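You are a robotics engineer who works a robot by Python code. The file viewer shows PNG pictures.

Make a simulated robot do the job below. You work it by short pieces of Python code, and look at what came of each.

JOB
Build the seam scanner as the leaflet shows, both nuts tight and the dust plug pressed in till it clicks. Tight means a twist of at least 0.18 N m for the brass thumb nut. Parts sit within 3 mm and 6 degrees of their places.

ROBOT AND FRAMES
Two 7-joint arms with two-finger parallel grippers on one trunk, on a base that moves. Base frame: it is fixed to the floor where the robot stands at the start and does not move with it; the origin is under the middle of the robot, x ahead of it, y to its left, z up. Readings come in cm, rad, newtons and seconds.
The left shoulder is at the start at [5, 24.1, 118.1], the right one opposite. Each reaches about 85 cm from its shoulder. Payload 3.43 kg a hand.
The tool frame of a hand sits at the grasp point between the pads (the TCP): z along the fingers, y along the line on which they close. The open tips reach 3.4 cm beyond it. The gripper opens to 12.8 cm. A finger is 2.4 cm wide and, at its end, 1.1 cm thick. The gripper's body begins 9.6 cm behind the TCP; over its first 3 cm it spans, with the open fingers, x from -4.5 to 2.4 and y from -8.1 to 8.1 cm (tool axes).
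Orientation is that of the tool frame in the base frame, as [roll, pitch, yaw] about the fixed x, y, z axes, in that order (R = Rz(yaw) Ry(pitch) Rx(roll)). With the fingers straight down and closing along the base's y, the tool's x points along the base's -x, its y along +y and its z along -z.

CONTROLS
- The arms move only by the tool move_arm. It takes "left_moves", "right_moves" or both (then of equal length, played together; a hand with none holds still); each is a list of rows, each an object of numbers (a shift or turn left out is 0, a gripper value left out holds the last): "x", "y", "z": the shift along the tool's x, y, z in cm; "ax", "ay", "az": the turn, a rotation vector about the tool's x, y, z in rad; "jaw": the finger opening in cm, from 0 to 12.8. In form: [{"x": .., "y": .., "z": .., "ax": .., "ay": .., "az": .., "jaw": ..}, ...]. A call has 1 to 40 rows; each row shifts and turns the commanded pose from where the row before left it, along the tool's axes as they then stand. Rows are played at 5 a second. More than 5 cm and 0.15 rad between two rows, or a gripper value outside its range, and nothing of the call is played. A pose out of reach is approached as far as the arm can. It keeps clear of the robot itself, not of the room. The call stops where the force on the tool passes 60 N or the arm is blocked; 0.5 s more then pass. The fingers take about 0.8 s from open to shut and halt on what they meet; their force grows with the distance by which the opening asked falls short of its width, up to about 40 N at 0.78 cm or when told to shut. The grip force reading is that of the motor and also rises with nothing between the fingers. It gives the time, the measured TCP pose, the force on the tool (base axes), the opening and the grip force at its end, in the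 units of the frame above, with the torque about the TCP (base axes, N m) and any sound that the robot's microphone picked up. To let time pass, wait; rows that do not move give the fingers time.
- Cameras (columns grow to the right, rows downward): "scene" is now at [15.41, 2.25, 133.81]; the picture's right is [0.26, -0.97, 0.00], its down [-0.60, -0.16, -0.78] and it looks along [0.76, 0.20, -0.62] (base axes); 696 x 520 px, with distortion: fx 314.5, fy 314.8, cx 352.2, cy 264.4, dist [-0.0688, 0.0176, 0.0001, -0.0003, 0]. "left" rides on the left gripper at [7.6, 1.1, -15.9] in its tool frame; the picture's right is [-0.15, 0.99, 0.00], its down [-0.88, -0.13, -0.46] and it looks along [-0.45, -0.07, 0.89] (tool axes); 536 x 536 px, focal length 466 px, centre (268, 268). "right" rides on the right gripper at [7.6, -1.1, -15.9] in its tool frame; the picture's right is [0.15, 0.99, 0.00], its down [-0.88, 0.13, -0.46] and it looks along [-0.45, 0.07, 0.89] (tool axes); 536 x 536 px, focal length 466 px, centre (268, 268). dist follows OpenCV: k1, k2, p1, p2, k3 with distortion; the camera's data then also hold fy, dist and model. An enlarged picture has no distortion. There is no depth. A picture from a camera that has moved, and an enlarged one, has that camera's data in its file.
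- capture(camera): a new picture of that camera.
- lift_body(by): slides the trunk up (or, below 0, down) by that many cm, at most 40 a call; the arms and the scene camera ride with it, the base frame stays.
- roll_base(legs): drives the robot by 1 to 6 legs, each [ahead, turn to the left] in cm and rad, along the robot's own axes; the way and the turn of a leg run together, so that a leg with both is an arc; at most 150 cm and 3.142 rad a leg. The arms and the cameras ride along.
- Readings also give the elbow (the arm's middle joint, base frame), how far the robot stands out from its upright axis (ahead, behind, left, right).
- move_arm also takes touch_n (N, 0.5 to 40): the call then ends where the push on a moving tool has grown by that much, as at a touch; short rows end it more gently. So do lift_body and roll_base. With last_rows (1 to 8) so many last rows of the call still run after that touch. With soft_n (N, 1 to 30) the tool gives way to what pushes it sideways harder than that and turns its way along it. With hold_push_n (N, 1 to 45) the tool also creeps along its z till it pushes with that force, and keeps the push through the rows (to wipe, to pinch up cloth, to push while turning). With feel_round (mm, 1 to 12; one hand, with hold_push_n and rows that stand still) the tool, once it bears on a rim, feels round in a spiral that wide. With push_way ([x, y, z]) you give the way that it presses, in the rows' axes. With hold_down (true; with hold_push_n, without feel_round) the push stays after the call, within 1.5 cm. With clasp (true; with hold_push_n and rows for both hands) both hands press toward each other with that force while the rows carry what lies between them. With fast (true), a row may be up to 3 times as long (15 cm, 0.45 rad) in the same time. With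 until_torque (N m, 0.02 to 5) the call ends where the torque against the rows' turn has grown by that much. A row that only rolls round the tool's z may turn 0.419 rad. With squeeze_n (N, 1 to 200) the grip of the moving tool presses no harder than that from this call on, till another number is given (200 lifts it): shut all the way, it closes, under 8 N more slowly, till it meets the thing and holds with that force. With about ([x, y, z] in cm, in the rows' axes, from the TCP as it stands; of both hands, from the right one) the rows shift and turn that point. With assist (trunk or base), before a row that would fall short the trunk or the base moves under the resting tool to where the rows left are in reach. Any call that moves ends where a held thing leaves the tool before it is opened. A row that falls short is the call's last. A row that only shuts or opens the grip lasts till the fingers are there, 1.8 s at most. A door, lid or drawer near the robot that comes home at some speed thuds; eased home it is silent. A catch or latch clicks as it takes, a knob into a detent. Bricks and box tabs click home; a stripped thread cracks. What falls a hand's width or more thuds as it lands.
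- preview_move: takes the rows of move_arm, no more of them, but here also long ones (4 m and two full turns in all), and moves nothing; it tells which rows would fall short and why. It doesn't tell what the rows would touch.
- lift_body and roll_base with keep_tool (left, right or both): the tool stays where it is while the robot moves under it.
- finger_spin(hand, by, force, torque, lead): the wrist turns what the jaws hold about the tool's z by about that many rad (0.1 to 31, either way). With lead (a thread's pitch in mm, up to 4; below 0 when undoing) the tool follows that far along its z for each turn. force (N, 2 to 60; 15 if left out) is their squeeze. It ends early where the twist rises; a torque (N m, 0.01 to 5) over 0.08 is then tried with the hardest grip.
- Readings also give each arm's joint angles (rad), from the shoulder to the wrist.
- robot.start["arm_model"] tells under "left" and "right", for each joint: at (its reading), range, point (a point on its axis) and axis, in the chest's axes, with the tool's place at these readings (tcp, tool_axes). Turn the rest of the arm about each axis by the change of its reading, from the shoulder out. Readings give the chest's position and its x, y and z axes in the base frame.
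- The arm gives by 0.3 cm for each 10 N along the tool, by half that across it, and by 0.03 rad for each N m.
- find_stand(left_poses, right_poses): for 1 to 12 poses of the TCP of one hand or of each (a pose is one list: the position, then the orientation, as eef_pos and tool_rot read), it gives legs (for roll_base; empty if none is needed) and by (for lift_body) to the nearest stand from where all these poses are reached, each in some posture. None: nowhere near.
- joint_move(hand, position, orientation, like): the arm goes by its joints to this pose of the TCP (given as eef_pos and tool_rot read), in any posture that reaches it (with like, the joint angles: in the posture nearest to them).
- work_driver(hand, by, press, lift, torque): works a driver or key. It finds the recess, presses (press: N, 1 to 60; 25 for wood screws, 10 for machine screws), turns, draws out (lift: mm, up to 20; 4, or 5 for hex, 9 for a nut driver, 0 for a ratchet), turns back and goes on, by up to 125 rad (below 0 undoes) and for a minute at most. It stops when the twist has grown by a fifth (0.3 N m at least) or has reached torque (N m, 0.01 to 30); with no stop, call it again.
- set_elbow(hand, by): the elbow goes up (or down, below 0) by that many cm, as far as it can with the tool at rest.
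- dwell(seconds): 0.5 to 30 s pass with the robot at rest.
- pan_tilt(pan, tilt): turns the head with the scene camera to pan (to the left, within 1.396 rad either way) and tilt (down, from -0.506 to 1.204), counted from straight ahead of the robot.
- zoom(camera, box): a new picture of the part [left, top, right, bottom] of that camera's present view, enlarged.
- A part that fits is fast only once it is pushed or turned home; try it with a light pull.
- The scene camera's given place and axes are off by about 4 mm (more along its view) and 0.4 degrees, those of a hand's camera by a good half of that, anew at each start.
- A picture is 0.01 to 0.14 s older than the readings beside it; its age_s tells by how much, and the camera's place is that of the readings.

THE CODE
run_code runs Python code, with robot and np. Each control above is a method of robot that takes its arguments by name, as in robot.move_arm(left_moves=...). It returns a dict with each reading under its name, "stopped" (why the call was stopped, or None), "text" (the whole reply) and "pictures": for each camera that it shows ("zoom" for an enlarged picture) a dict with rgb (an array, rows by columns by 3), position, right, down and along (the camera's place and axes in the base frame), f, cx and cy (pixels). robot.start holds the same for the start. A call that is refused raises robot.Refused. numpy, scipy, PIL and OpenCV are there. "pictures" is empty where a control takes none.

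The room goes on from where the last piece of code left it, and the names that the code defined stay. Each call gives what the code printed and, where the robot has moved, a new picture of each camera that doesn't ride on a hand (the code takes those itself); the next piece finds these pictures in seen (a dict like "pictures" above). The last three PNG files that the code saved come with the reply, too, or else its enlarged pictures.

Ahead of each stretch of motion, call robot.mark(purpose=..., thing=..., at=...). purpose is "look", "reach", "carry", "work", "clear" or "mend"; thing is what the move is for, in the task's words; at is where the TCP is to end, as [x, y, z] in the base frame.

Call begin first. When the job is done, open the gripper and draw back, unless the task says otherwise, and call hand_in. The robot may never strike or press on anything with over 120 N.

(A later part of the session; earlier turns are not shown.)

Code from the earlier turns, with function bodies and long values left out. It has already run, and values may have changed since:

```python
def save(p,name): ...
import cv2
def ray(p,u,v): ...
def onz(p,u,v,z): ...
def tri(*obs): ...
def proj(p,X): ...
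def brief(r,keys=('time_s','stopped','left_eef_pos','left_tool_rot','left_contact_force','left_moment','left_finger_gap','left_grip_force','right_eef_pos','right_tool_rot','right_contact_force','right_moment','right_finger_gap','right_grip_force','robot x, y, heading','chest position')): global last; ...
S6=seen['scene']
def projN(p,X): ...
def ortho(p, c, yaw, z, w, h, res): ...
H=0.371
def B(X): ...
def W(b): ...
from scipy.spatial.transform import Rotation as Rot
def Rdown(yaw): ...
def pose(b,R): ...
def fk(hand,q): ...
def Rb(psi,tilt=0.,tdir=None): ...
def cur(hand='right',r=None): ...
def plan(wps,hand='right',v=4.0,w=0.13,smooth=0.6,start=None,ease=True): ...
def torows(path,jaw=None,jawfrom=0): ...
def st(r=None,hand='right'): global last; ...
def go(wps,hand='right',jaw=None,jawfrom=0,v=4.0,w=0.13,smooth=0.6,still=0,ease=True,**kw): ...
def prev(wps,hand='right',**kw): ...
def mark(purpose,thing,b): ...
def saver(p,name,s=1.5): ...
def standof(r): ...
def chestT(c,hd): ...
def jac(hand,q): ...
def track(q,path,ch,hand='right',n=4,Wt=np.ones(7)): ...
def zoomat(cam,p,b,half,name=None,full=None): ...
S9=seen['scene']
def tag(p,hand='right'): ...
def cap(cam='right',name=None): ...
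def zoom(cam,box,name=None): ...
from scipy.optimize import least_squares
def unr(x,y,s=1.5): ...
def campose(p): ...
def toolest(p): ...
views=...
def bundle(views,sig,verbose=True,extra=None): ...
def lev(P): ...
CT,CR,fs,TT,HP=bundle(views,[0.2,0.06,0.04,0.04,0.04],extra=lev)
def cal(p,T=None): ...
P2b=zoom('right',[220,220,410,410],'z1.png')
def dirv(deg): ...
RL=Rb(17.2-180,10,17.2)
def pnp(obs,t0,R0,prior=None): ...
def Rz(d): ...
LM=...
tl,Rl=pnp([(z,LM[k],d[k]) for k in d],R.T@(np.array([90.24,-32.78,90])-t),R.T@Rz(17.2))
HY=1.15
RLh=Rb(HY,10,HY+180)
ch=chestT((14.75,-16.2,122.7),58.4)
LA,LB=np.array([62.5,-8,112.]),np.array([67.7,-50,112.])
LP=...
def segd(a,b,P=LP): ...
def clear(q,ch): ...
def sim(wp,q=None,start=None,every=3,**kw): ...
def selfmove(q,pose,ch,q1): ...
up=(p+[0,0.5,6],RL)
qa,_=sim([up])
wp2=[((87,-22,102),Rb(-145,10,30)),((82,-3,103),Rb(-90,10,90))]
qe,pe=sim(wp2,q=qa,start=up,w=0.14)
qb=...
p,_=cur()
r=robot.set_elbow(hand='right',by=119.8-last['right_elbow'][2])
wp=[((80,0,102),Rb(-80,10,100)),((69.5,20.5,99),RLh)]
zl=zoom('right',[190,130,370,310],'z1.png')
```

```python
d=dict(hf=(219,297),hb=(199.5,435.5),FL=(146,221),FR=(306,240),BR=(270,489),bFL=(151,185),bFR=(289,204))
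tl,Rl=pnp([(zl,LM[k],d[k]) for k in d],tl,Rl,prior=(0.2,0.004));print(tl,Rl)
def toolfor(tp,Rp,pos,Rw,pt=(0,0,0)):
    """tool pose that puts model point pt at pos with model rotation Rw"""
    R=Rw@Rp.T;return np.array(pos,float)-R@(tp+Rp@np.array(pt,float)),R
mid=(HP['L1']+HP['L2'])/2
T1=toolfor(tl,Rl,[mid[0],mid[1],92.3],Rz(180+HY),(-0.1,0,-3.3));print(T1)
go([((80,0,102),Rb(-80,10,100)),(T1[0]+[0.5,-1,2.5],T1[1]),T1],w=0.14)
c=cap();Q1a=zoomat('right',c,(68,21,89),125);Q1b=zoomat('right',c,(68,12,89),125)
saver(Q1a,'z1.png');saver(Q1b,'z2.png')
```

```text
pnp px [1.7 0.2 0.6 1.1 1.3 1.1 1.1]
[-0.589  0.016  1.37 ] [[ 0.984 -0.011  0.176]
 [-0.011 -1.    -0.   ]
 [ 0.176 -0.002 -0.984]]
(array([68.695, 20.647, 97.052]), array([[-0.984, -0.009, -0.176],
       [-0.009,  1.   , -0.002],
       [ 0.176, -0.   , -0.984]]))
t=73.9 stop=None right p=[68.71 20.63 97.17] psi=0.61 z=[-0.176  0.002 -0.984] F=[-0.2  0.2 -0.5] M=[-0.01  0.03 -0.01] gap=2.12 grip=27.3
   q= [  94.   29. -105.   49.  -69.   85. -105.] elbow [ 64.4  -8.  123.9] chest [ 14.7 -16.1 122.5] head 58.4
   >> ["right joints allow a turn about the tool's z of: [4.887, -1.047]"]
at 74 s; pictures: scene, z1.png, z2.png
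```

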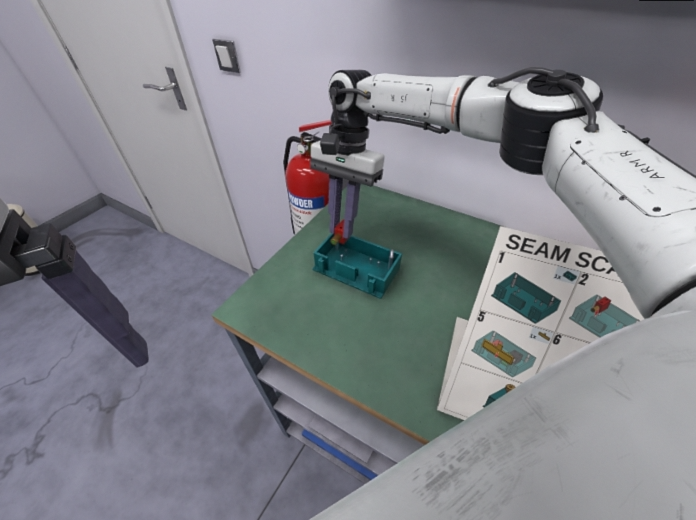

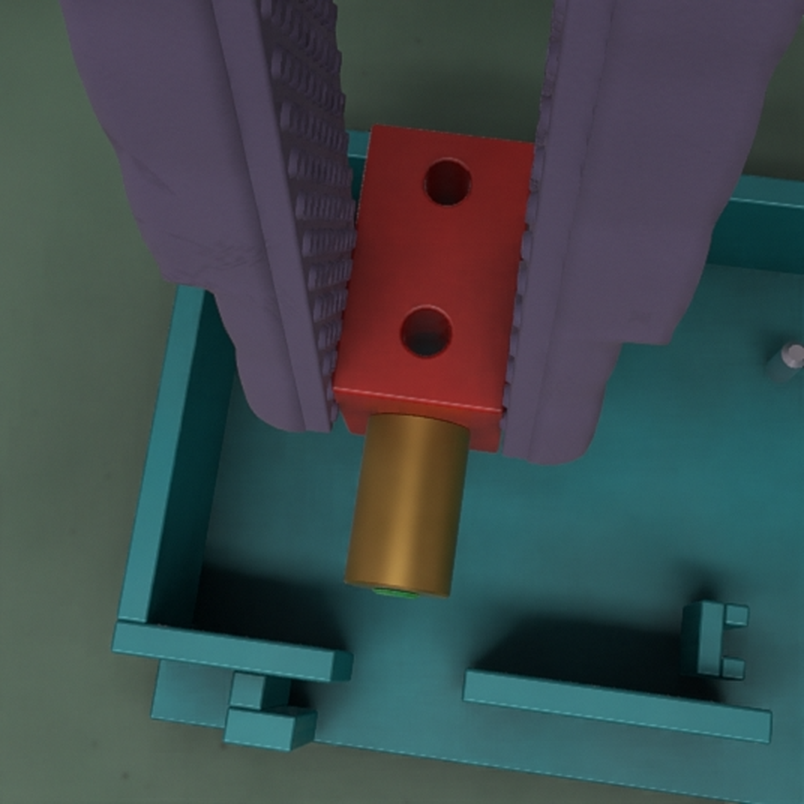

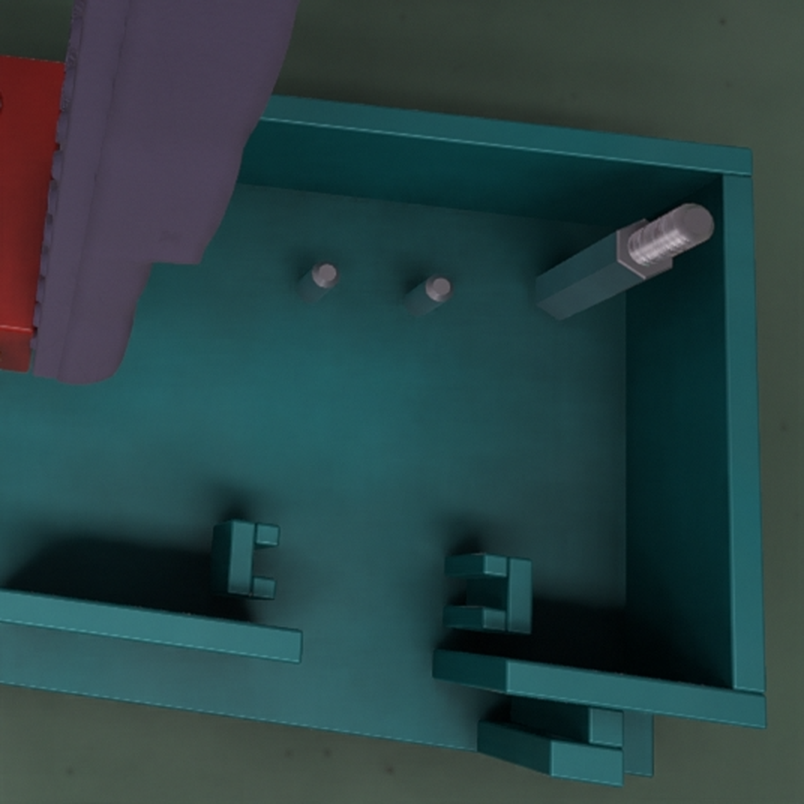

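```python
views.append([(Q1a,dict(cFL=(110,651),wLf=(332,680),gLb=(295,715),gLf=(291,751),R1=(795,352),fLb=(748,627),fLf=(745,660))),
              (Q1b,dict(R1=(326,272),R2=(440,286),sR=(698,221),cBR=(751,149),cFR=(766,728),wRf=(506,693),gRb=(553,740),gRf=(551,775),fLb=(278,546),fLf=(275,578),fRb=(484,574),fRf=(483,609)))])
SIG=[0.2,0.06,0.04,0.04,0.04,0.04]
CT,CR,fs,TT,HP=bundle(views,SIG,extra=lev)
for n in HP: print(n,HP[n])
d2=dict(hf=(426,330.5),hb=(447,181.5),FL=(503,410),FR=(333,389),BR=(372,124),bFL=(498,450))
tl,Rl=pnp([(zl,LM[k],d[k]) for k in d]+[(Q1a,LM[k],unr(*d2[k])) for k in d2],tl,Rl,prior=(0.2,0.003));print(tl,Rl)
t,R=TT[-1]
for k,pin in (('hf','L2'),('hb','L1')): print(t+R@(tl+Rl@(np.array(LM[k])+[0,0,-3.3]))-HP[pin])
print(Rot.from_matrix(R@Rl).as_euler('xyz',degrees=True))
```

```text
cam [-0.208  0.172  0.133] [-0.423 -0.131  0.183] sd [0.056 0.056 0.123] [0.088 0.086 0.17 ] cost 61.72295209315586
0 [ 0.064 -0.178  0.107] [-2.649 -2.176 -3.592]
1 [ 0.033  0.073 -0.006] [ 0.973 -0.32   1.303]
2 [-0.02   0.049  0.013] [ 0.525  0.24  -0.682]
3 [-0.028 -0.042 -0.022] [-0.067  0.069  0.078]
4 [ 0.019 -0.     0.019] [0.11  0.11  1.081]
5 [ 0.012 -0.032 -0.012] [-0.468 -0.246 -0.757]
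rms 0.7137426674389896 [(5, 'gRb', array([ 1.8, -1.4]))]
L1 [70.124 20.693 87.518]
L2 [68.119 20.664 87.521]
R1 [70.431 14.506 87.521]
R2 [70.462 12.506 87.524]
cBL [72.577 25.209 89.917]
cBR [72.915  8.274 89.915]
cFL [63.658 25.072 89.922]
cFR [63.971  8.136 89.919]
fLb [65.588 15.102 88.22 ]
fLf [65.049 15.098 88.219]
fRb [65.649 11.76  88.225]
fRf [65.098 11.758 88.229]
gLb [63.124 22.103 89.534]
gLf [62.627 22.096 89.534]
gRb [63.283 11.089 89.535]
gRf [62.831 11.069 89.537]
sL [70.786 23.516 91.678]
sR [71.014  9.919 91.685]
wLf [63.741 21.602 89.91 ]
wRf [63.907 11.887 89.91 ]
   pnp px [1.2 0.5 1.1 1.8 1.1 1.7 0.9 1.4 0.6 1.8 1.7 0.6 0.8]
[-0.625  0.014  1.402] [[ 0.985 -0.011  0.174]
 [-0.012 -1.     0.001]
 [ 0.174 -0.003 -0.985]]
[-0.017 -0.03   4.811]
[-0.023 -0.019  4.812]
[  -0.119   -0.066 -178.844]
at 74 s; pictures: none, as the robot has not moved
```

```python
def rel(dp,dR=None,about=None,**kw):
    p,R=cur();dp=np.array(dp,float)
    if dR is None: return go([(p+dp,R)],**kw)
    if about is not None: dp=dp+(np.eye(3)-dR)@np.array(about)
    return go([(p+dp,dR@R)],**kw)
def patch(c,X,half,res=0.01):
    g=np.arange(-half,half+1e-9,res);A,Bq=np.meshgrid(g,g)
    u,v=projN(c,np.array(X)+np.stack([A,Bq,0*A],-1));h,w=c['rgb'].shape[:2]
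    if u.min()<1 or v.min()<1 or u.max()>w-1 or v.max()>h-1: return None
    return cv2.remap(c['rgb'].astype(np.float32),(u-.5).astype(np.float32),(v-.5).astype(np.float32),cv2.INTER_CUBIC).mean(2)
def locate(pics,refs,names=None,half=0.22,search=0.35,thr=0.85,P=None):
    P=P or HP;T=toolest(pics[0]);obs=[];nm=[]
    for n in (names or P):
        best=None
        for p in pics:
            c=cal(p,T);S=patch(c,P[n],half+search)
            if S is None: continue
            for rf in refs:
                Tm=patch(rf,P[n],half)
                if Tm is None or Tm.std()<3: continue
                m=cv2.matchTemplate(S,Tm,cv2.TM_CCOEFF_NORMED);_,mx,_,loc=cv2.minMaxLoc(m)
                if mx>thr and (best is None or mx>best[0]): best=(mx,p,proj(c,P[n]+np.r_[np.array(loc)*0.01-search,0]),np.array(loc)*0.01-search)
        if best: obs.append((best[1],P[n],best[2]));nm.append((n,round(best[0],2),best[3].round(2).tolist()))
    sh=np.array([x[2] for x in nm]);ok=np.linalg.norm(sh-np.median(sh,0),axis=1)<0.09
    print([x for x,k in zip(nm,ok) if k],'rej',[x[0] for x,k in zip(nm,ok) if not k])
    obs=[o for o,k in zip(obs,ok) if k]
    def res(x):
        TT_=(T[0]+x[:3],Rot.from_rotvec(x[3:]).as_matrix()@T[1])
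        return np.concatenate([(proj(cal(p,TT_),X)-uv)/1.0 for p,X,uv in obs]+[x[:3]/0.05,x[3:]/0.001])
    s=least_squares(res,np.zeros(6),loss='soft_l1');x=s.x;print('   corr',x[:3],x[3:]*1000,'rms',np.sqrt(np.mean(s.fun[:-6]**2)).round(2))
    return T[0]+x[:3],Rot.from_rotvec(x[3:]).as_matrix()@T[1]
REF0=[cal(Q1a,TT[-1]),cal(Q1b,TT[-1])]
rel([0.02,0.025,-4.45],v=1.2)
c=cap();Q2a=zoomat('right',c,(67,20,89),140);Q2b=zoomat('right',c,(68,12,89),140)
t,R=locate([Q2a,Q2b],REF0,['cFL','wLf','gLb','gLf','R1','R2','sR','cBR','cFR','wRf','gRb','gRf','fLb','fLf','fRb','fRf'])
for k,pin in (('hf','L2'),('hb','L1')): print(t+R@(tl+Rl@(np.array(LM[k])+[0,0,-3.3]))-HP[pin])
print(Rot.from_matrix(R@Rl).as_euler('xyz',degrees=True))
saver(c,'z1.png');zoomat('scene',S9,(68,19,90),35,'z2.png')
```

```text
t=75.6 stop=None right p=[68.69 20.52 92.76] psi=0.38 z=[-0.175  0.    -0.985] F=[ 0.1 -0.1 -1. ] M=[0.01 0.03 0.03] gap=2.12 grip=27.2
   q= [  89.   28. -105.   47.  -70.   81. -106.] elbow [ 63.8  -7.7 121.6] chest [ 14.7 -16.2 122.5] head 58.4
   >> ["right joints allow a turn about the tool's z of: [5.061, -1.047]"]
[('wLf', 0.99, [0.06, -0.07]), ('gLb', 0.99, [0.06, -0.06]), ('gLf', 0.99, [0.07, -0.06]), ('R1', 0.95, [0.07, -0.09]), ('R2', 0.95, [0.07, -0.09]), ('wRf', 0.98, [0.06, -0.08]), ('fLb', 0.98, [0.06, -0.08]), ('fLf', 0.95, [0.06, -0.07]), ('fRb', 0.99, [0.06, -0.09]), ('fRf', 0.99, [0.06, -0.08])] rej []
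   corr [-0.061  0.07  -0.029] [0.2   0.052 0.235] rms 0.23
[ 0.014 -0.049  0.456]
[ 0.008 -0.042  0.46 ]
[  -0.097    0.027 -178.939]
at 76 s; pictures: scene, z1.png, z2.png
```

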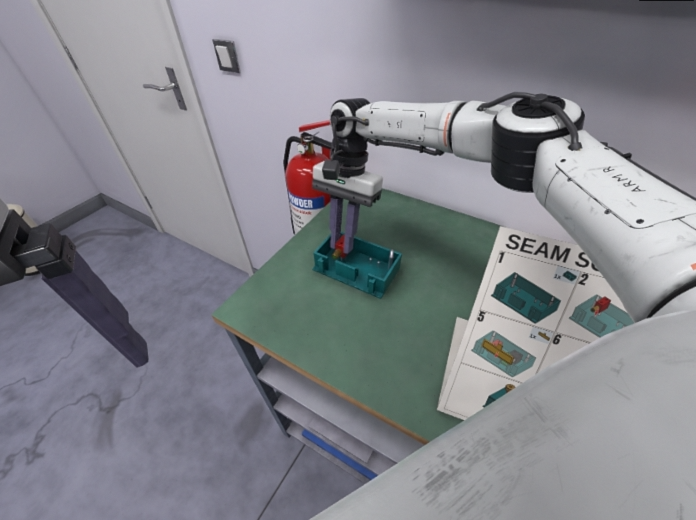

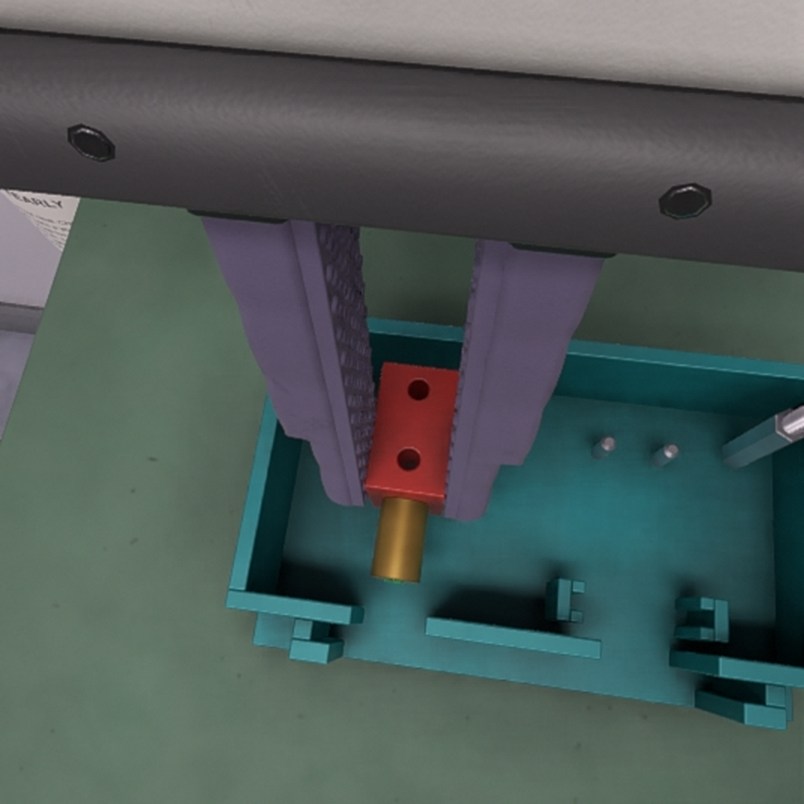

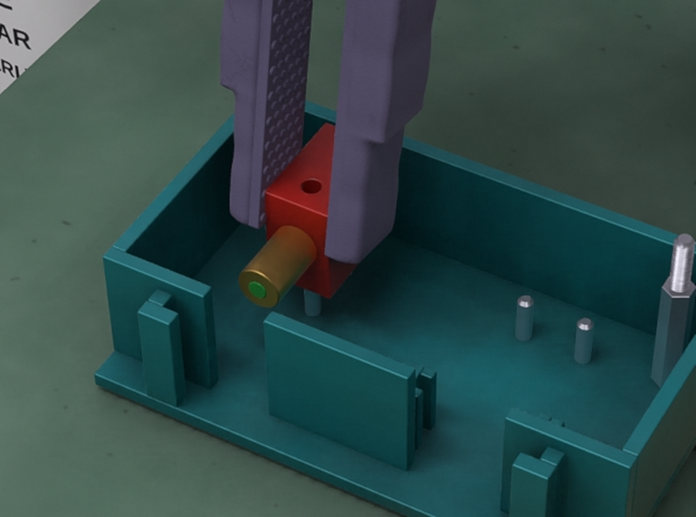

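```python
p,R=cur()
go([(p+[-0.01,0.045,-0.3],R),(p+[-0.01,0.045,-2.3],R)],v=0.3,touch_n=5)
c=cap();Q3a=zoomat('right',c,(67,20,89),140);Q3b=zoomat('right',c,(68,12,89),140)
NF=['cFL','wLf','gLb','gLf','R1','R2','sR','cBR','cFR','wRf','gRb','gRf','fLb','fLf','fRb','fRf']
t,R=locate([Q3a,Q3b],REF0,NF)
for k,pin in (('hf','L2'),('hb','L1')): print(t+R@(tl+Rl@(np.array(LM[k])+[0,0,-3.3]))-HP[pin])
zoomat('scene',S9,(68,19,89),35,'z2.png')
```

```text
t=78.2 stop=stopped in row 10 (right hand): the force on the tool changed by as much as was asked; the commanded pose now lies on the row's line, as far along as the tool got right p=[68.69 20.62 91.04] psi=0.38 z=[-0.175  0.    -0.985] F=[-0.4  0.1  0.3] M=[ 0.   -0.04 -0.01] gap=2.12 grip=26.5
   q= [  87.   27. -105.   45.  -70.   79. -107.] elbow [ 63.6  -7.3 120.5] chest [ 14.7 -16.2 122.5] head 58.4
   >> ["right joints allow a turn about the tool's z of: [5.061, -1.047]", "stopped in row 10 (right hand): the force on the tool changed by as much as was asked; the commanded pose now lies on the row's line, as far along as the tool got"]
[('wLf', 0.99, [0.03, 0.02]), ('gLb', 0.99, [0.03, 0.02]), ('gLf', 0.99, [0.03, 0.02]), ('R1', 0.95, [0.02, 0.0]), ('R2', 0.94, [0.01, 0.0]), ('wRf', 0.99, [0.01, 0.02]), ('fLb', 0.96, [0.02, 0.01]), ('fLf', 0.94, [0.02, 0.02]), ('fRb', 0.99, [0.01, 0.01]), ('fRf', 0.99, [0.01, 0.02])] rej []
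   corr [-0.023 -0.012 -0.001] [0.052 0.019 0.959] rms 0.25
[ 0.027 -0.026 -1.336]
[ 0.021 -0.017 -1.332]
at 78 s; pictures: scene, z2.png
```

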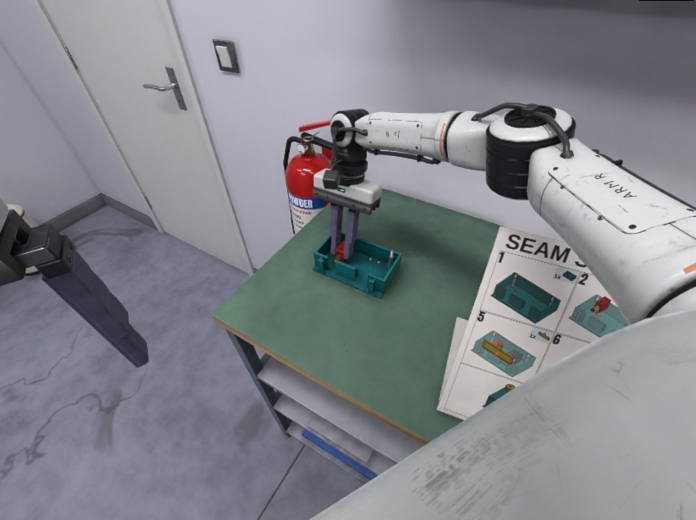

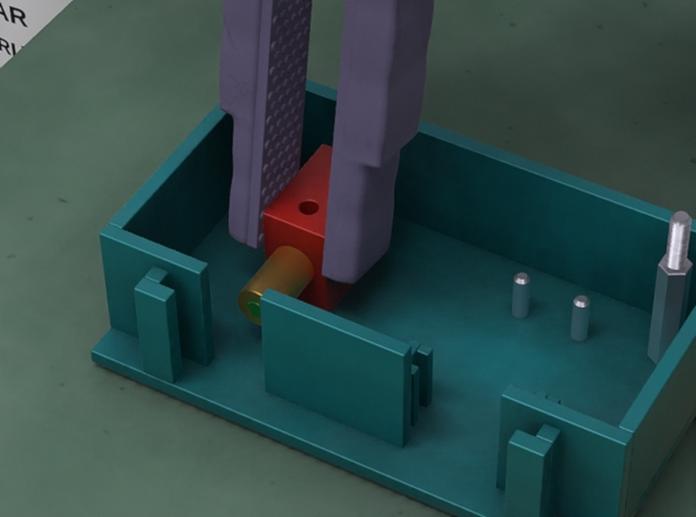

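```python
zs=zoomat('scene',S9,(68,19,89),35)
X=onz(zs,521,275,88.0);print('pin length',[ (h,proj(zs,X-[0,0,h]).round(1)) for h in (1.2,1.4,1.6)])
a=cal(P2b);f1,b1=onz(a,135,325,86.7),onz(a,63,405,86.7);print(f1,b1,np.degrees(np.arctan2(*(f1-b1)[1::-1])))
p,R=cur()
mark('clear','laser',p+[0,0,7])
r=robot.move_arm(right_moves=[{'jaw':3.0}]);st(r)
wp=[(p+[0.3,0,7],R),((80,0,102),Rb(-95)),((84,-19,102),Rb(-170))]
sim(wp,w=0.14)
```

```text
pin length [(1.2, array([519.3, 303. ])), (1.4, array([519. , 307.6])), (1.6, array([518.7, 312.2]))]
[ 79.977 -36.561  86.7  ] [ 77.206 -35.889  86.7  ] -13.631826744424764
t=79.0 stop=None right p=[68.69 20.62 91.04] psi=0.38 z=[-0.175  0.    -0.985] F=[ 0.4 -0.1  0.1] M=[ 0.   -0.02  0.  ] gap=3.04 grip=0.1
   q= [  87.   27. -105.   45.  -70.   79. -107.] elbow [ 63.6  -7.3 120.5] chest [ 14.7 -16.2 122.5] head 58.4
   >> ['left_mean force: [0.31, -0.14, -0.06]', 'right_mean force: [-0.21, 0.01, 0.21]', "right joints allow a turn about the tool's z of: [5.061, -1.047]"]
rows 26 clear [3.9 2.4 4.6 9.7] wall 94.8 elbow z 120.8 127.1 err 0.0 qend [ 121.   95. -113.   88.  -93.   98.   42.]
at 79 s; pictures: scene, 156_zoom.png
```

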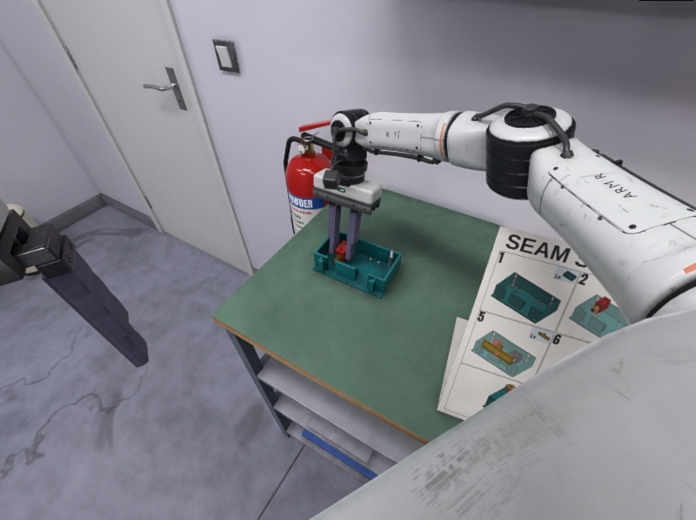

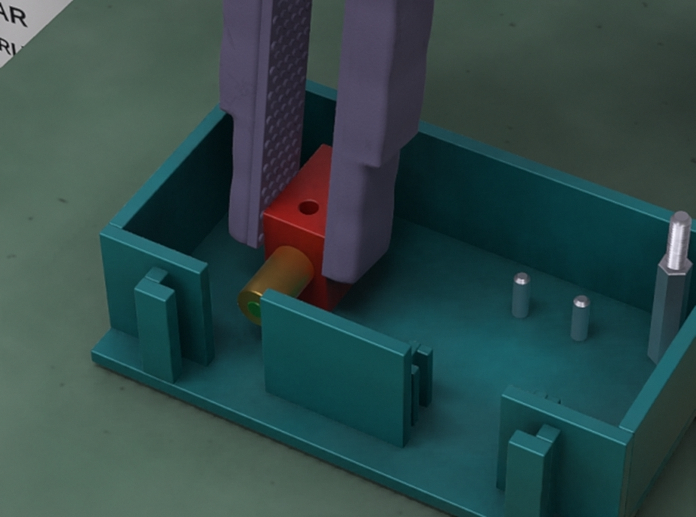

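```python
mark('reach','camera block',(78.8,-38,91.7))
go(wp,w=0.14,jaw=6.0,jawfrom=5,smooth=0.4)
zoomat('scene',S9,(68,19,89),35,'z1.png')
r=robot.set_elbow(hand='right',by=126.5-last['right_elbow'][2]);st(r)
RC=Rb(-194)
wp=[((80,-38,100),RC)]
sim(wp+[((78.8,-38,91.7),None)])
```

```text
t=84.6 stop=None right p=[ 84.21 -18.89 102.11] psi=-169.80 z=[-0.007  0.002 -1.   ] F=[ 0.1 -0.6 -0.6] M=[ 0.01  0.04 -0.03] gap=6.05 grip=0.1
   q= [ 117.   94. -110.   87.  -92.   97.   41.] elbow [ 64.3 -41.1 122. ] chest [ 14.8 -16.2 122.8] head 58.4
   >> ["right joints allow a turn about the tool's z of: [2.269, -3.665]"]
t=87.3 stop=None right p=[ 84.19 -18.87 102.1 ] psi=-169.57 z=[-0.004  0.003 -1.   ] F=[-0.5 -0.2  0. ] M=[-0.04 -0.02  0.01] gap=6.05 grip=0.1
   q= [ 34.  97. -35.  87. -84.  89.  41.] elbow [ 64.2 -40.9 125.9] chest [ 14.8 -16.2 122.8] head 58.4
rows 10 clear [9.5 8.  5.9 6.5] wall 95.1 elbow z 126.3 135.1 err 0.0 qend [ 43. 121. -86.  96. -67.  52.  41.]
at 87 s; pictures: scene, z1.png
```

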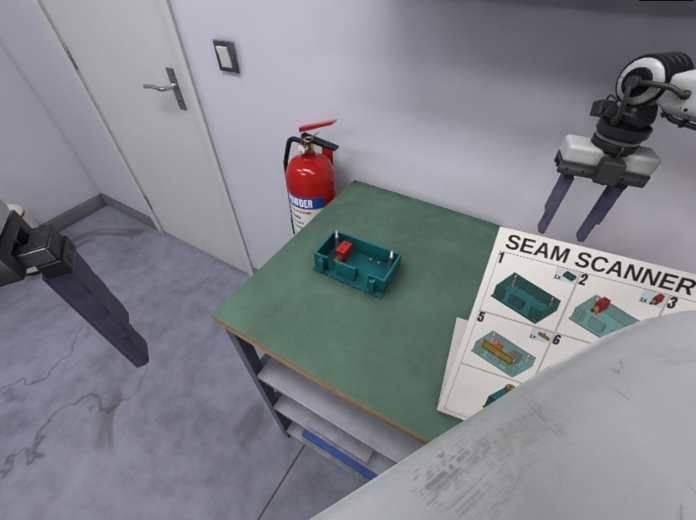

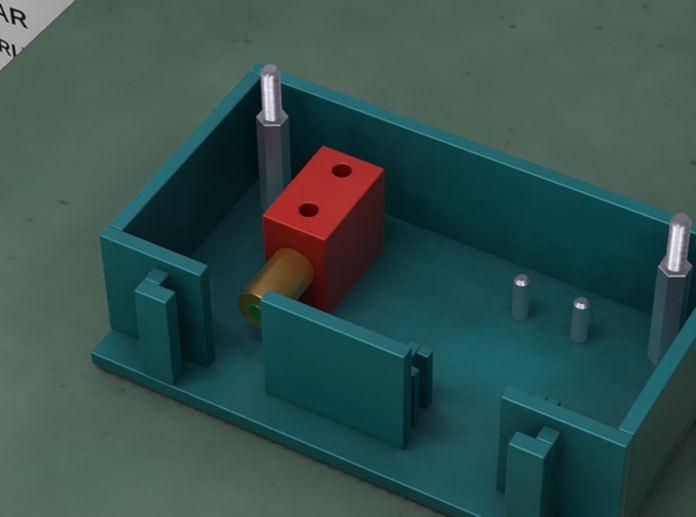

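```python
P3=cap()
go(wp)
P4=cap('right','z1.png');P4a=zoomat('right',P4,(79,-38,89.5),70,'z2.png');P4b=zoomat('right',P4,(85.5,-35.5,90),70,'z3.png')
```

```text
t=89.0 stop=None right p=[ 79.97 -38.04  99.89] psi=165.85 z=[ 0.003 -0.003 -1.   ] F=[ 0.1 -0.  -0.1] M=[ 0.   -0.02 -0.02] gap=6.05 grip=0.0
   q= [ 43. 127. -74.  95. -64.  65.  39.] elbow [ 54.1 -48.2 135.6] chest [ 14.7 -16.3 122.6] head 58.4
   >> ["right joints allow a turn about the tool's z of: [3.665, -3.665]"]
at 89 s; pictures: scene, z1.png, z2.png, z3.png
```

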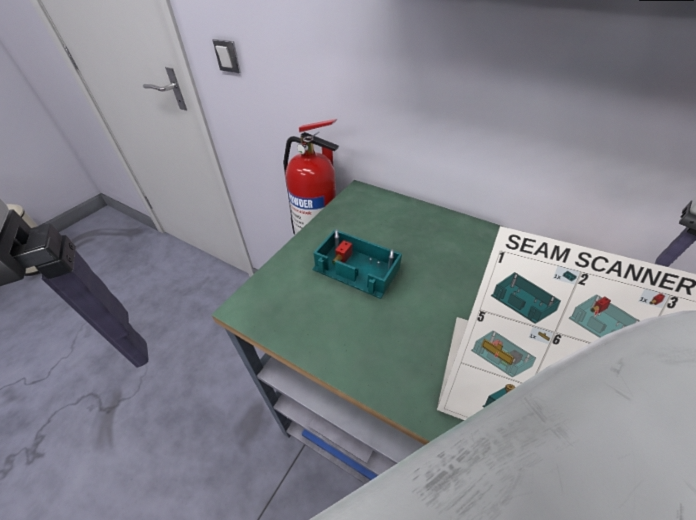

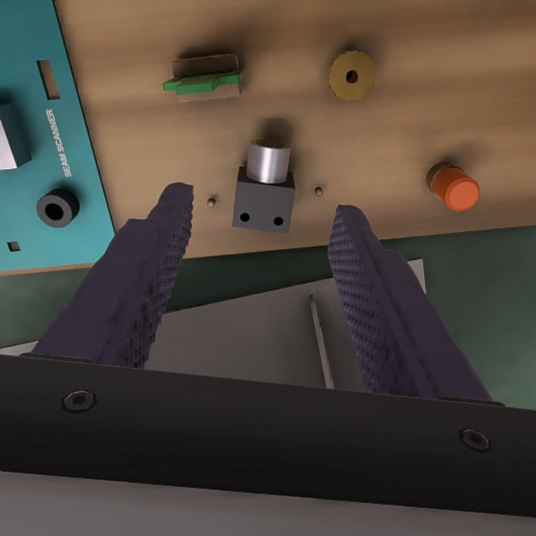

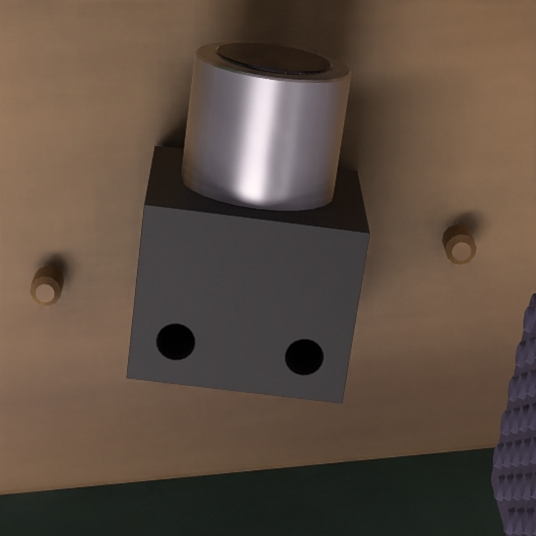

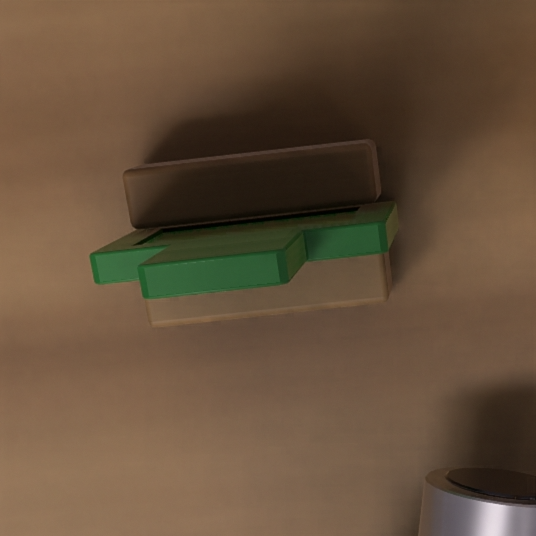

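```python
P4c=zoom('right',[310,30,500,220],'z1.png')
a,b=cal(P4a),cal(P2b)
print('FL top',tri((a,144,205),(b,139,392)),'FL bot',tri((a,155,145),(b,135,325)),'peg',tri((a,45,293),(b,20,374)))
for z in (89.8,90.0,90.2):
    h1,h2=onz(a,176,342,z),onz(a,304.5,357,z)
    cs=np.array([onz(a,*uv,z) for uv in ((144,205),(370,233),(343,404),(127,378))])
    d=(cs[0]+cs[1]-cs[2]-cs[3])/2;e=(cs[0]+cs[3]-cs[1]-cs[2])/2
    print(z,h1,h2,np.linalg.norm(h1-h2),cs.mean(0),np.linalg.norm(d),np.linalg.norm(e),np.degrees(np.arctan2(d[1],d[0])),np.degrees(np.arctan2(e[1],e[0]))-90,Rz(13.5)@((h1+h2)/2-cs.mean(0)))
f=cal(P4b)
for n,u,v in [('tab near L',(143,299),(171,204)),('tab near R',(283,284),(254,237)),('frame near L',(95,285),(117,139)),('frame near R',(388,251),(285,214))]:
    print(n,tri((f,*u),(b,*v)))
```

```text
FL top (array([ 79.968, -36.563,  90.118]), [0.03, 0.03]) FL bot (array([ 79.975, -36.571,  86.673]), [0.01, 0.01]) peg (array([ 77.822, -34.455,  87.249]), [0.018, 0.018])
89.8 [ 77.697 -36.75   89.8  ] [ 77.241 -38.704  89.8  ] 2.0066091133800983 [ 78.149 -37.891  89.8  ] 2.7978427218670703 3.41226595060986 -13.073831599377018 -13.36953758646473 [-0.7  0.   0. ]
90.0 [ 77.772 -36.767  90.   ] [ 77.319 -38.706  90.   ] 1.9911251138192176 [ 78.221 -37.899  90.   ] 2.776253168033217 3.385935199828082 -13.073831599377032 -13.3695375864649 [-0.695  0.     0.   ]
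90.2 [ 77.847 -36.784  90.2  ] [ 77.398 -38.708  90.2  ] 1.9756411142583337 [ 78.292 -37.907  90.2  ] 2.754663614199379 3.359604449046315 -13.073831599377122 -13.369537586464801 [-0.689  0.     0.   ]
tab near L (array([ 85.126, -34.598,  92.924]), [0.035, 0.035])
tab near R (array([ 85.169, -36.328,  92.944]), [0.017, 0.017])
frame near L (array([ 85.119, -33.496,  90.265]), [0.019, 0.019])
frame near R (array([ 85.152, -37.468,  90.282]), [0.003, 0.003])
at 89 s; pictures: z1.png
```

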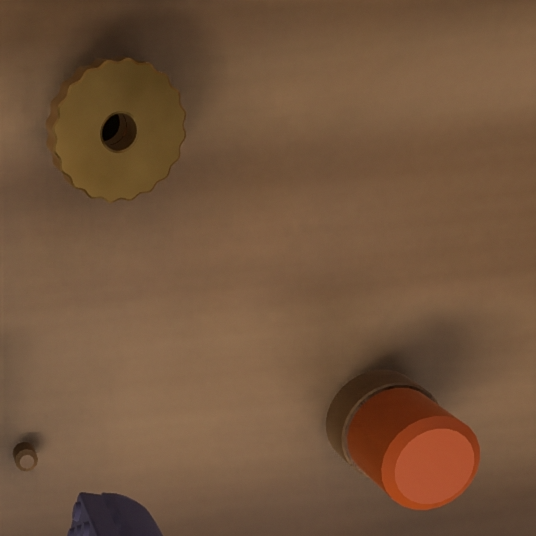

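```python
RC=Rb(-193.2)
G=np.array([78.24,-37.9,91.6])+0.8*dirv(-13.2)
go([(G+[0,0,4.5],RC),(G,RC)],jaw=5.0,v=1.8)
z=zoom('right',[180,120,380,320],'z1.png')
```

```text
t=90.8 stop=None right p=[ 78.95 -38.19  91.48] psi=166.65 z=[ 0.004 -0.002 -1.   ] F=[ 0.5 -1.1  1. ] M=[-0.04 -0.01  0.02] gap=5.01 grip=0.1
   q= [ 42. 120. -85.  96. -67.  51.  40.] elbow [ 56.6 -47.2 133.2] chest [ 14.7 -16.3 122.6] head 58.4
   >> ["right joints allow a turn about the tool's z of: [3.84, -3.665]"]
at 91 s; pictures: scene, z1.png
```

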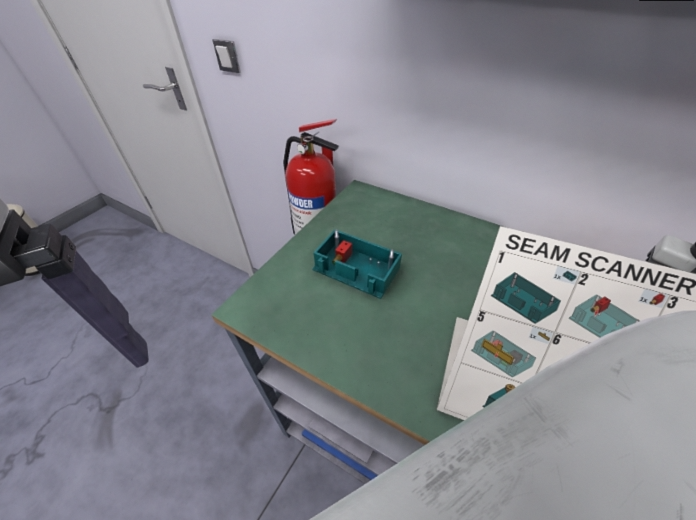

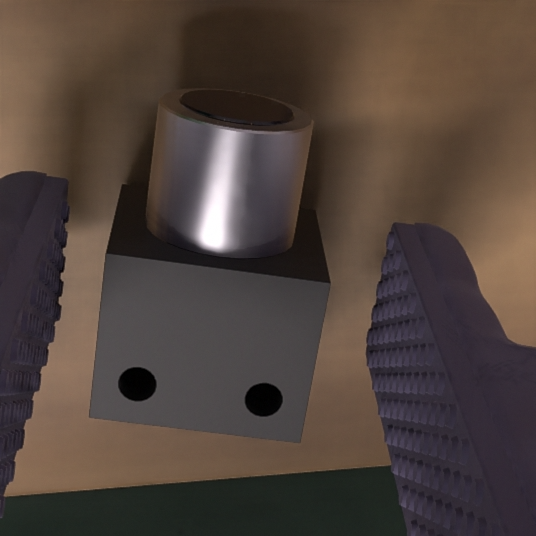

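```python
CM=dict(hL=(-0.7,1,0),hR=(-0.7,-1,0),FL=(1.4,1.7,0),FR=(1.4,-1.7,0),BL=(-1.4,1.7,0),BR=(-1.4,-1.7,0),bFL=(1.4,1.7,-3.4),bFR=(1.4,-1.7,-3.4))
d=dict(hL=(137.5,384),hR=(264,399.5),FL=(106,253),FR=(331,283),BL=(89,417),BR=(301,443),bFL=(122,183),bFR=(316,210))
t,R=toolest(z)
tc,Rc_=pnp([(z,CM[k],d[k]) for k in d],R.T@(np.array([78.24,-37.9,90.07])-t),R.T@Rz(-13.2),prior=(0.2,0.003))
print(tc,Rc_,t+R@tc)
assert abs(tc[1])<0.3
r=robot.move_arm(right_moves=[{'y':float(tc[1]),'x':float(tc[0]+0.8)},{'jaw':0.0},{}],squeeze_n=30);st(r)
assert 3.0<r['right_finger_gap']<3.6
p,R=cur()
mark('carry','camera block',(68.95,13.5,91))
wp=[(p+[0,0,7],R),((84,-19,102),Rb(-165))]
sim(wp,v=3.5)
go(wp,v=3.5)
zc=zoom('right',[180,120,380,320],'z1.png')
```

```text
pnp px [0.2 0.1 0.2 0.6 0.7 0.6 0.4 0.6]
[-0.787 -0.1    1.671] [[ 1.    -0.003  0.002]
 [-0.003 -1.     0.002]
 [ 0.002 -0.002 -1.   ]] [ 78.232 -37.898  89.829]
t=92.1 stop=None right p=[ 79.01 -37.95  91.42] psi=166.65 z=[ 0.004 -0.002 -1.   ] F=[ 0.1 -0.1  0.2] M=[ 0.04 -0.01 -0.05] gap=3.32 grip=27.3
   q= [ 42. 120. -85.  96. -67.  52.  40.] elbow [ 56.6 -47.3 133. ] chest [ 14.7 -16.3 122.6] head 58.4
   >> ['left_mean force: [0.13, 0.06, 0.25]', 'right_mean force: [-0.16, -0.14, 0.38]', "right joints allow a turn about the tool's z of: [3.84, -3.665]"]
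rows 10 clear [9.9 8.4 5.9 6. ] wall 94.7 elbow z 126.6 135.3 err 0.0 qend [ 32.  99. -35.  88. -82.  88.  37.]
t=94.5 stop=None right p=[ 83.9  -19.06 102.12] psi=-165.05 z=[-0.004 -0.    -1.   ] F=[-0.3  0.6 -1.3] M=[-0.01  0.    0.  ] gap=3.32 grip=26.9
   q= [ 34.  98. -36.  88. -83.  89.  37.] elbow [ 63.8 -41.6 126.1] chest [ 14.8 -16.3 122.7] head 58.4
   >> ["right joints allow a turn about the tool's z of: [2.269, -3.491]"]
at 95 s; pictures: scene, z1.png
```

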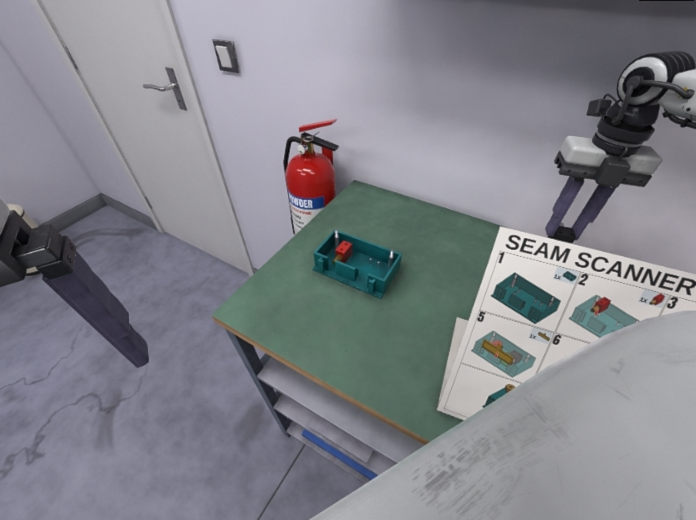

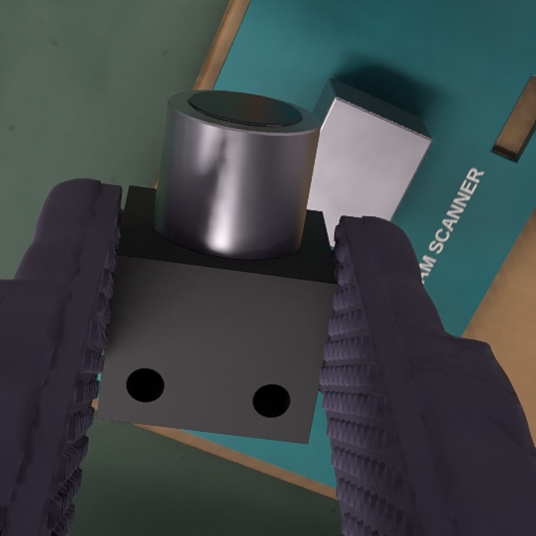

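```python
d=dict(hL=(145,385),hR=(271.5,400.5),BR=(308,444),bFL=(128,185),bFR=(322,211))
tc,Rc_=pnp([(zc,CM[k],d[k]) for k in d],tc+[0,0.1,0],Rc_,prior=(0.1,0.003));print(tc,Rc_)
def elbow_q1(deg):
    ch=chestT(B(last['chest position']),np.degrees(last['robot x, y, heading'][2]-H))
    q=np.array(last['right_joint angles']);p_,R_,pts,_=fk('right',q);po=(ch[1]@p_+ch[0],ch[1]@R_)
    qb=selfmove(q,po,ch,np.radians(deg));dz=fk('right',qb)[2][3][2]-pts[3][2];print('elbow by',round(dz,1))
    r=robot.set_elbow(hand='right',by=float(dz));st(r)
elbow_q1(118)
mid=(HP['R1']+HP['R2'])/2
HY=1.05
T1=toolfor(tc,Rc_,[mid[0],mid[1],91.5],Rz(180+HY),(-0.7,0,-3.4));print(T1)
wp=[((79,-1,102),Rb(-85)),(T1[0]+[0.3,-0.3,3],T1[1]),T1]
sim(wp+[(T1[0]-[0,0,5.5],None)],w=0.14)
```

```text
pnp px [0.3 0.3 0.5 0.6 0.4]
[-0.795  0.016  1.681] [[ 1.    -0.004  0.003]
 [-0.004 -1.     0.003]
 [ 0.003 -0.003 -1.   ]]
elbow by -4.5
t=96.8 stop=None right p=[ 83.99 -19.16 102.04] psi=-165.05 z=[-0.005  0.001 -1.   ] F=[ 0.3 -0.1  0.3] M=[ 0.01 -0.04  0.  ] gap=3.32 grip=27.0
   q= [ 92.  94. -85.  88. -90.  96.  37.] elbow [ 63.9 -41.4 122.5] chest [ 14.9 -16.3 122.2] head 58.4
(array([68.957, 13.461, 96.584]), array([[-1.   , -0.014, -0.003],
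       [-0.014,  1.   ,  0.003],
       [ 0.003,  0.003, -1.   ]]))
rows 25 clear [2.1 1.4 3.5 7.7] wall 94.8 elbow z 118.7 122.6 err 0.0 qend [ 81.  46. -90.  79. -95.  83. -89.]
at 97 s; pictures: scene
```

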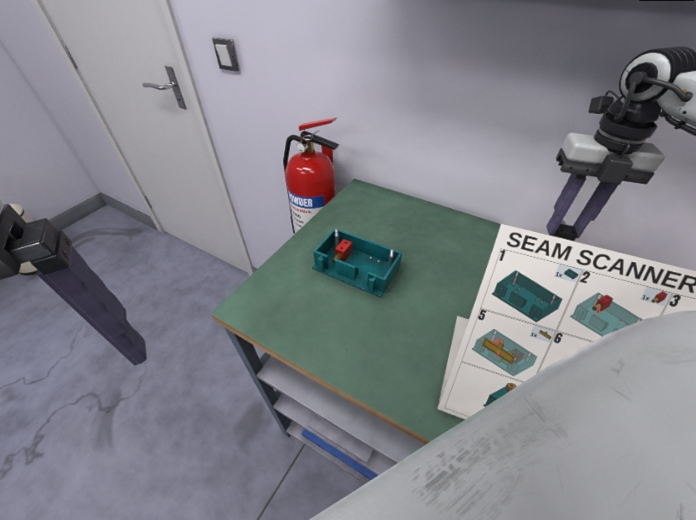

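```python
go(wp,w=0.14)
if last['right_elbow'][2]<124: r=robot.set_elbow(hand='right',by=125-last['right_elbow'][2]);st(r)
c=cap();Q4a=zoomat('right',c,(67,20.5,89),125);Q4b=zoomat('right',c,(67,12.5,89),125)
saver(Q4a,'z1.png');saver(Q4b,'z2.png')
t,R=locate([Q4a,Q4b],REF0,['cFL','wLf','gLb','gLf','cFR','wRf','gRb','gRf','fLb','fLf','fRb','fRf'])
for k,pin in (('hL','R2'),('hR','R1')): print(t+R@(tc+Rc_@(np.array(CM[k])+[0,0,-3.4]))-HP[pin])
print(Rot.from_matrix(R@Rc_).as_euler('xyz',degrees=True))
```

```text
t=102.0 stop=None right p=[68.9  13.34 96.56] psi=1.07 z=[-0.005  0.006 -1.   ] F=[ 0.2 -0.1 -0.7] M=[-0.01  0.   -0.02] gap=3.32 grip=27.2
   q= [ 86.  47. -87.  81. -92.  89. -89.] elbow [ 68.  -16.7 120.7] chest [ 14.9 -16.3 122.2] head 58.4
   >> ["right joints allow a turn about the tool's z of: [4.538, -1.396]"]
t=102.9 stop=None right p=[68.93 13.4  96.57] psi=1.07 z=[-0.005  0.004 -1.   ] F=[-1.  -0.5 -1.6] M=[0.01 0.02 0.03] gap=3.32 grip=27.2
   q= [  98.   46. -107.   80.  -82.   80.  -90.] elbow [ 67.4 -16.4 124.9] chest [ 14.8 -16.3 122. ] head 58.4
[('wLf', 0.95, [-0.03, -0.01]), ('gLb', 0.97, [-0.01, -0.01]), ('cFR', 0.91, [-0.05, 0.0]), ('wRf', 0.86, [-0.04, -0.02]), ('gRb', 0.95, [-0.05, -0.02]), ('gRf', 0.89, [-0.05, -0.01]), ('fLb', 0.89, [-0.04, -0.03]), ('fRb', 0.88, [-0.04, -0.03]), ('fRf', 0.88, [-0.05, -0.02])] rej []
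   corr [0.039 0.02  0.004] [ 0.005 -0.104  0.738] rms 0.43
[ 0.039 -0.009  3.969]
[ 0.025 -0.009  3.975]
[  -0.08    -0.059 -178.703]
at 103 s; pictures: scene, z1.png, z2.png
```

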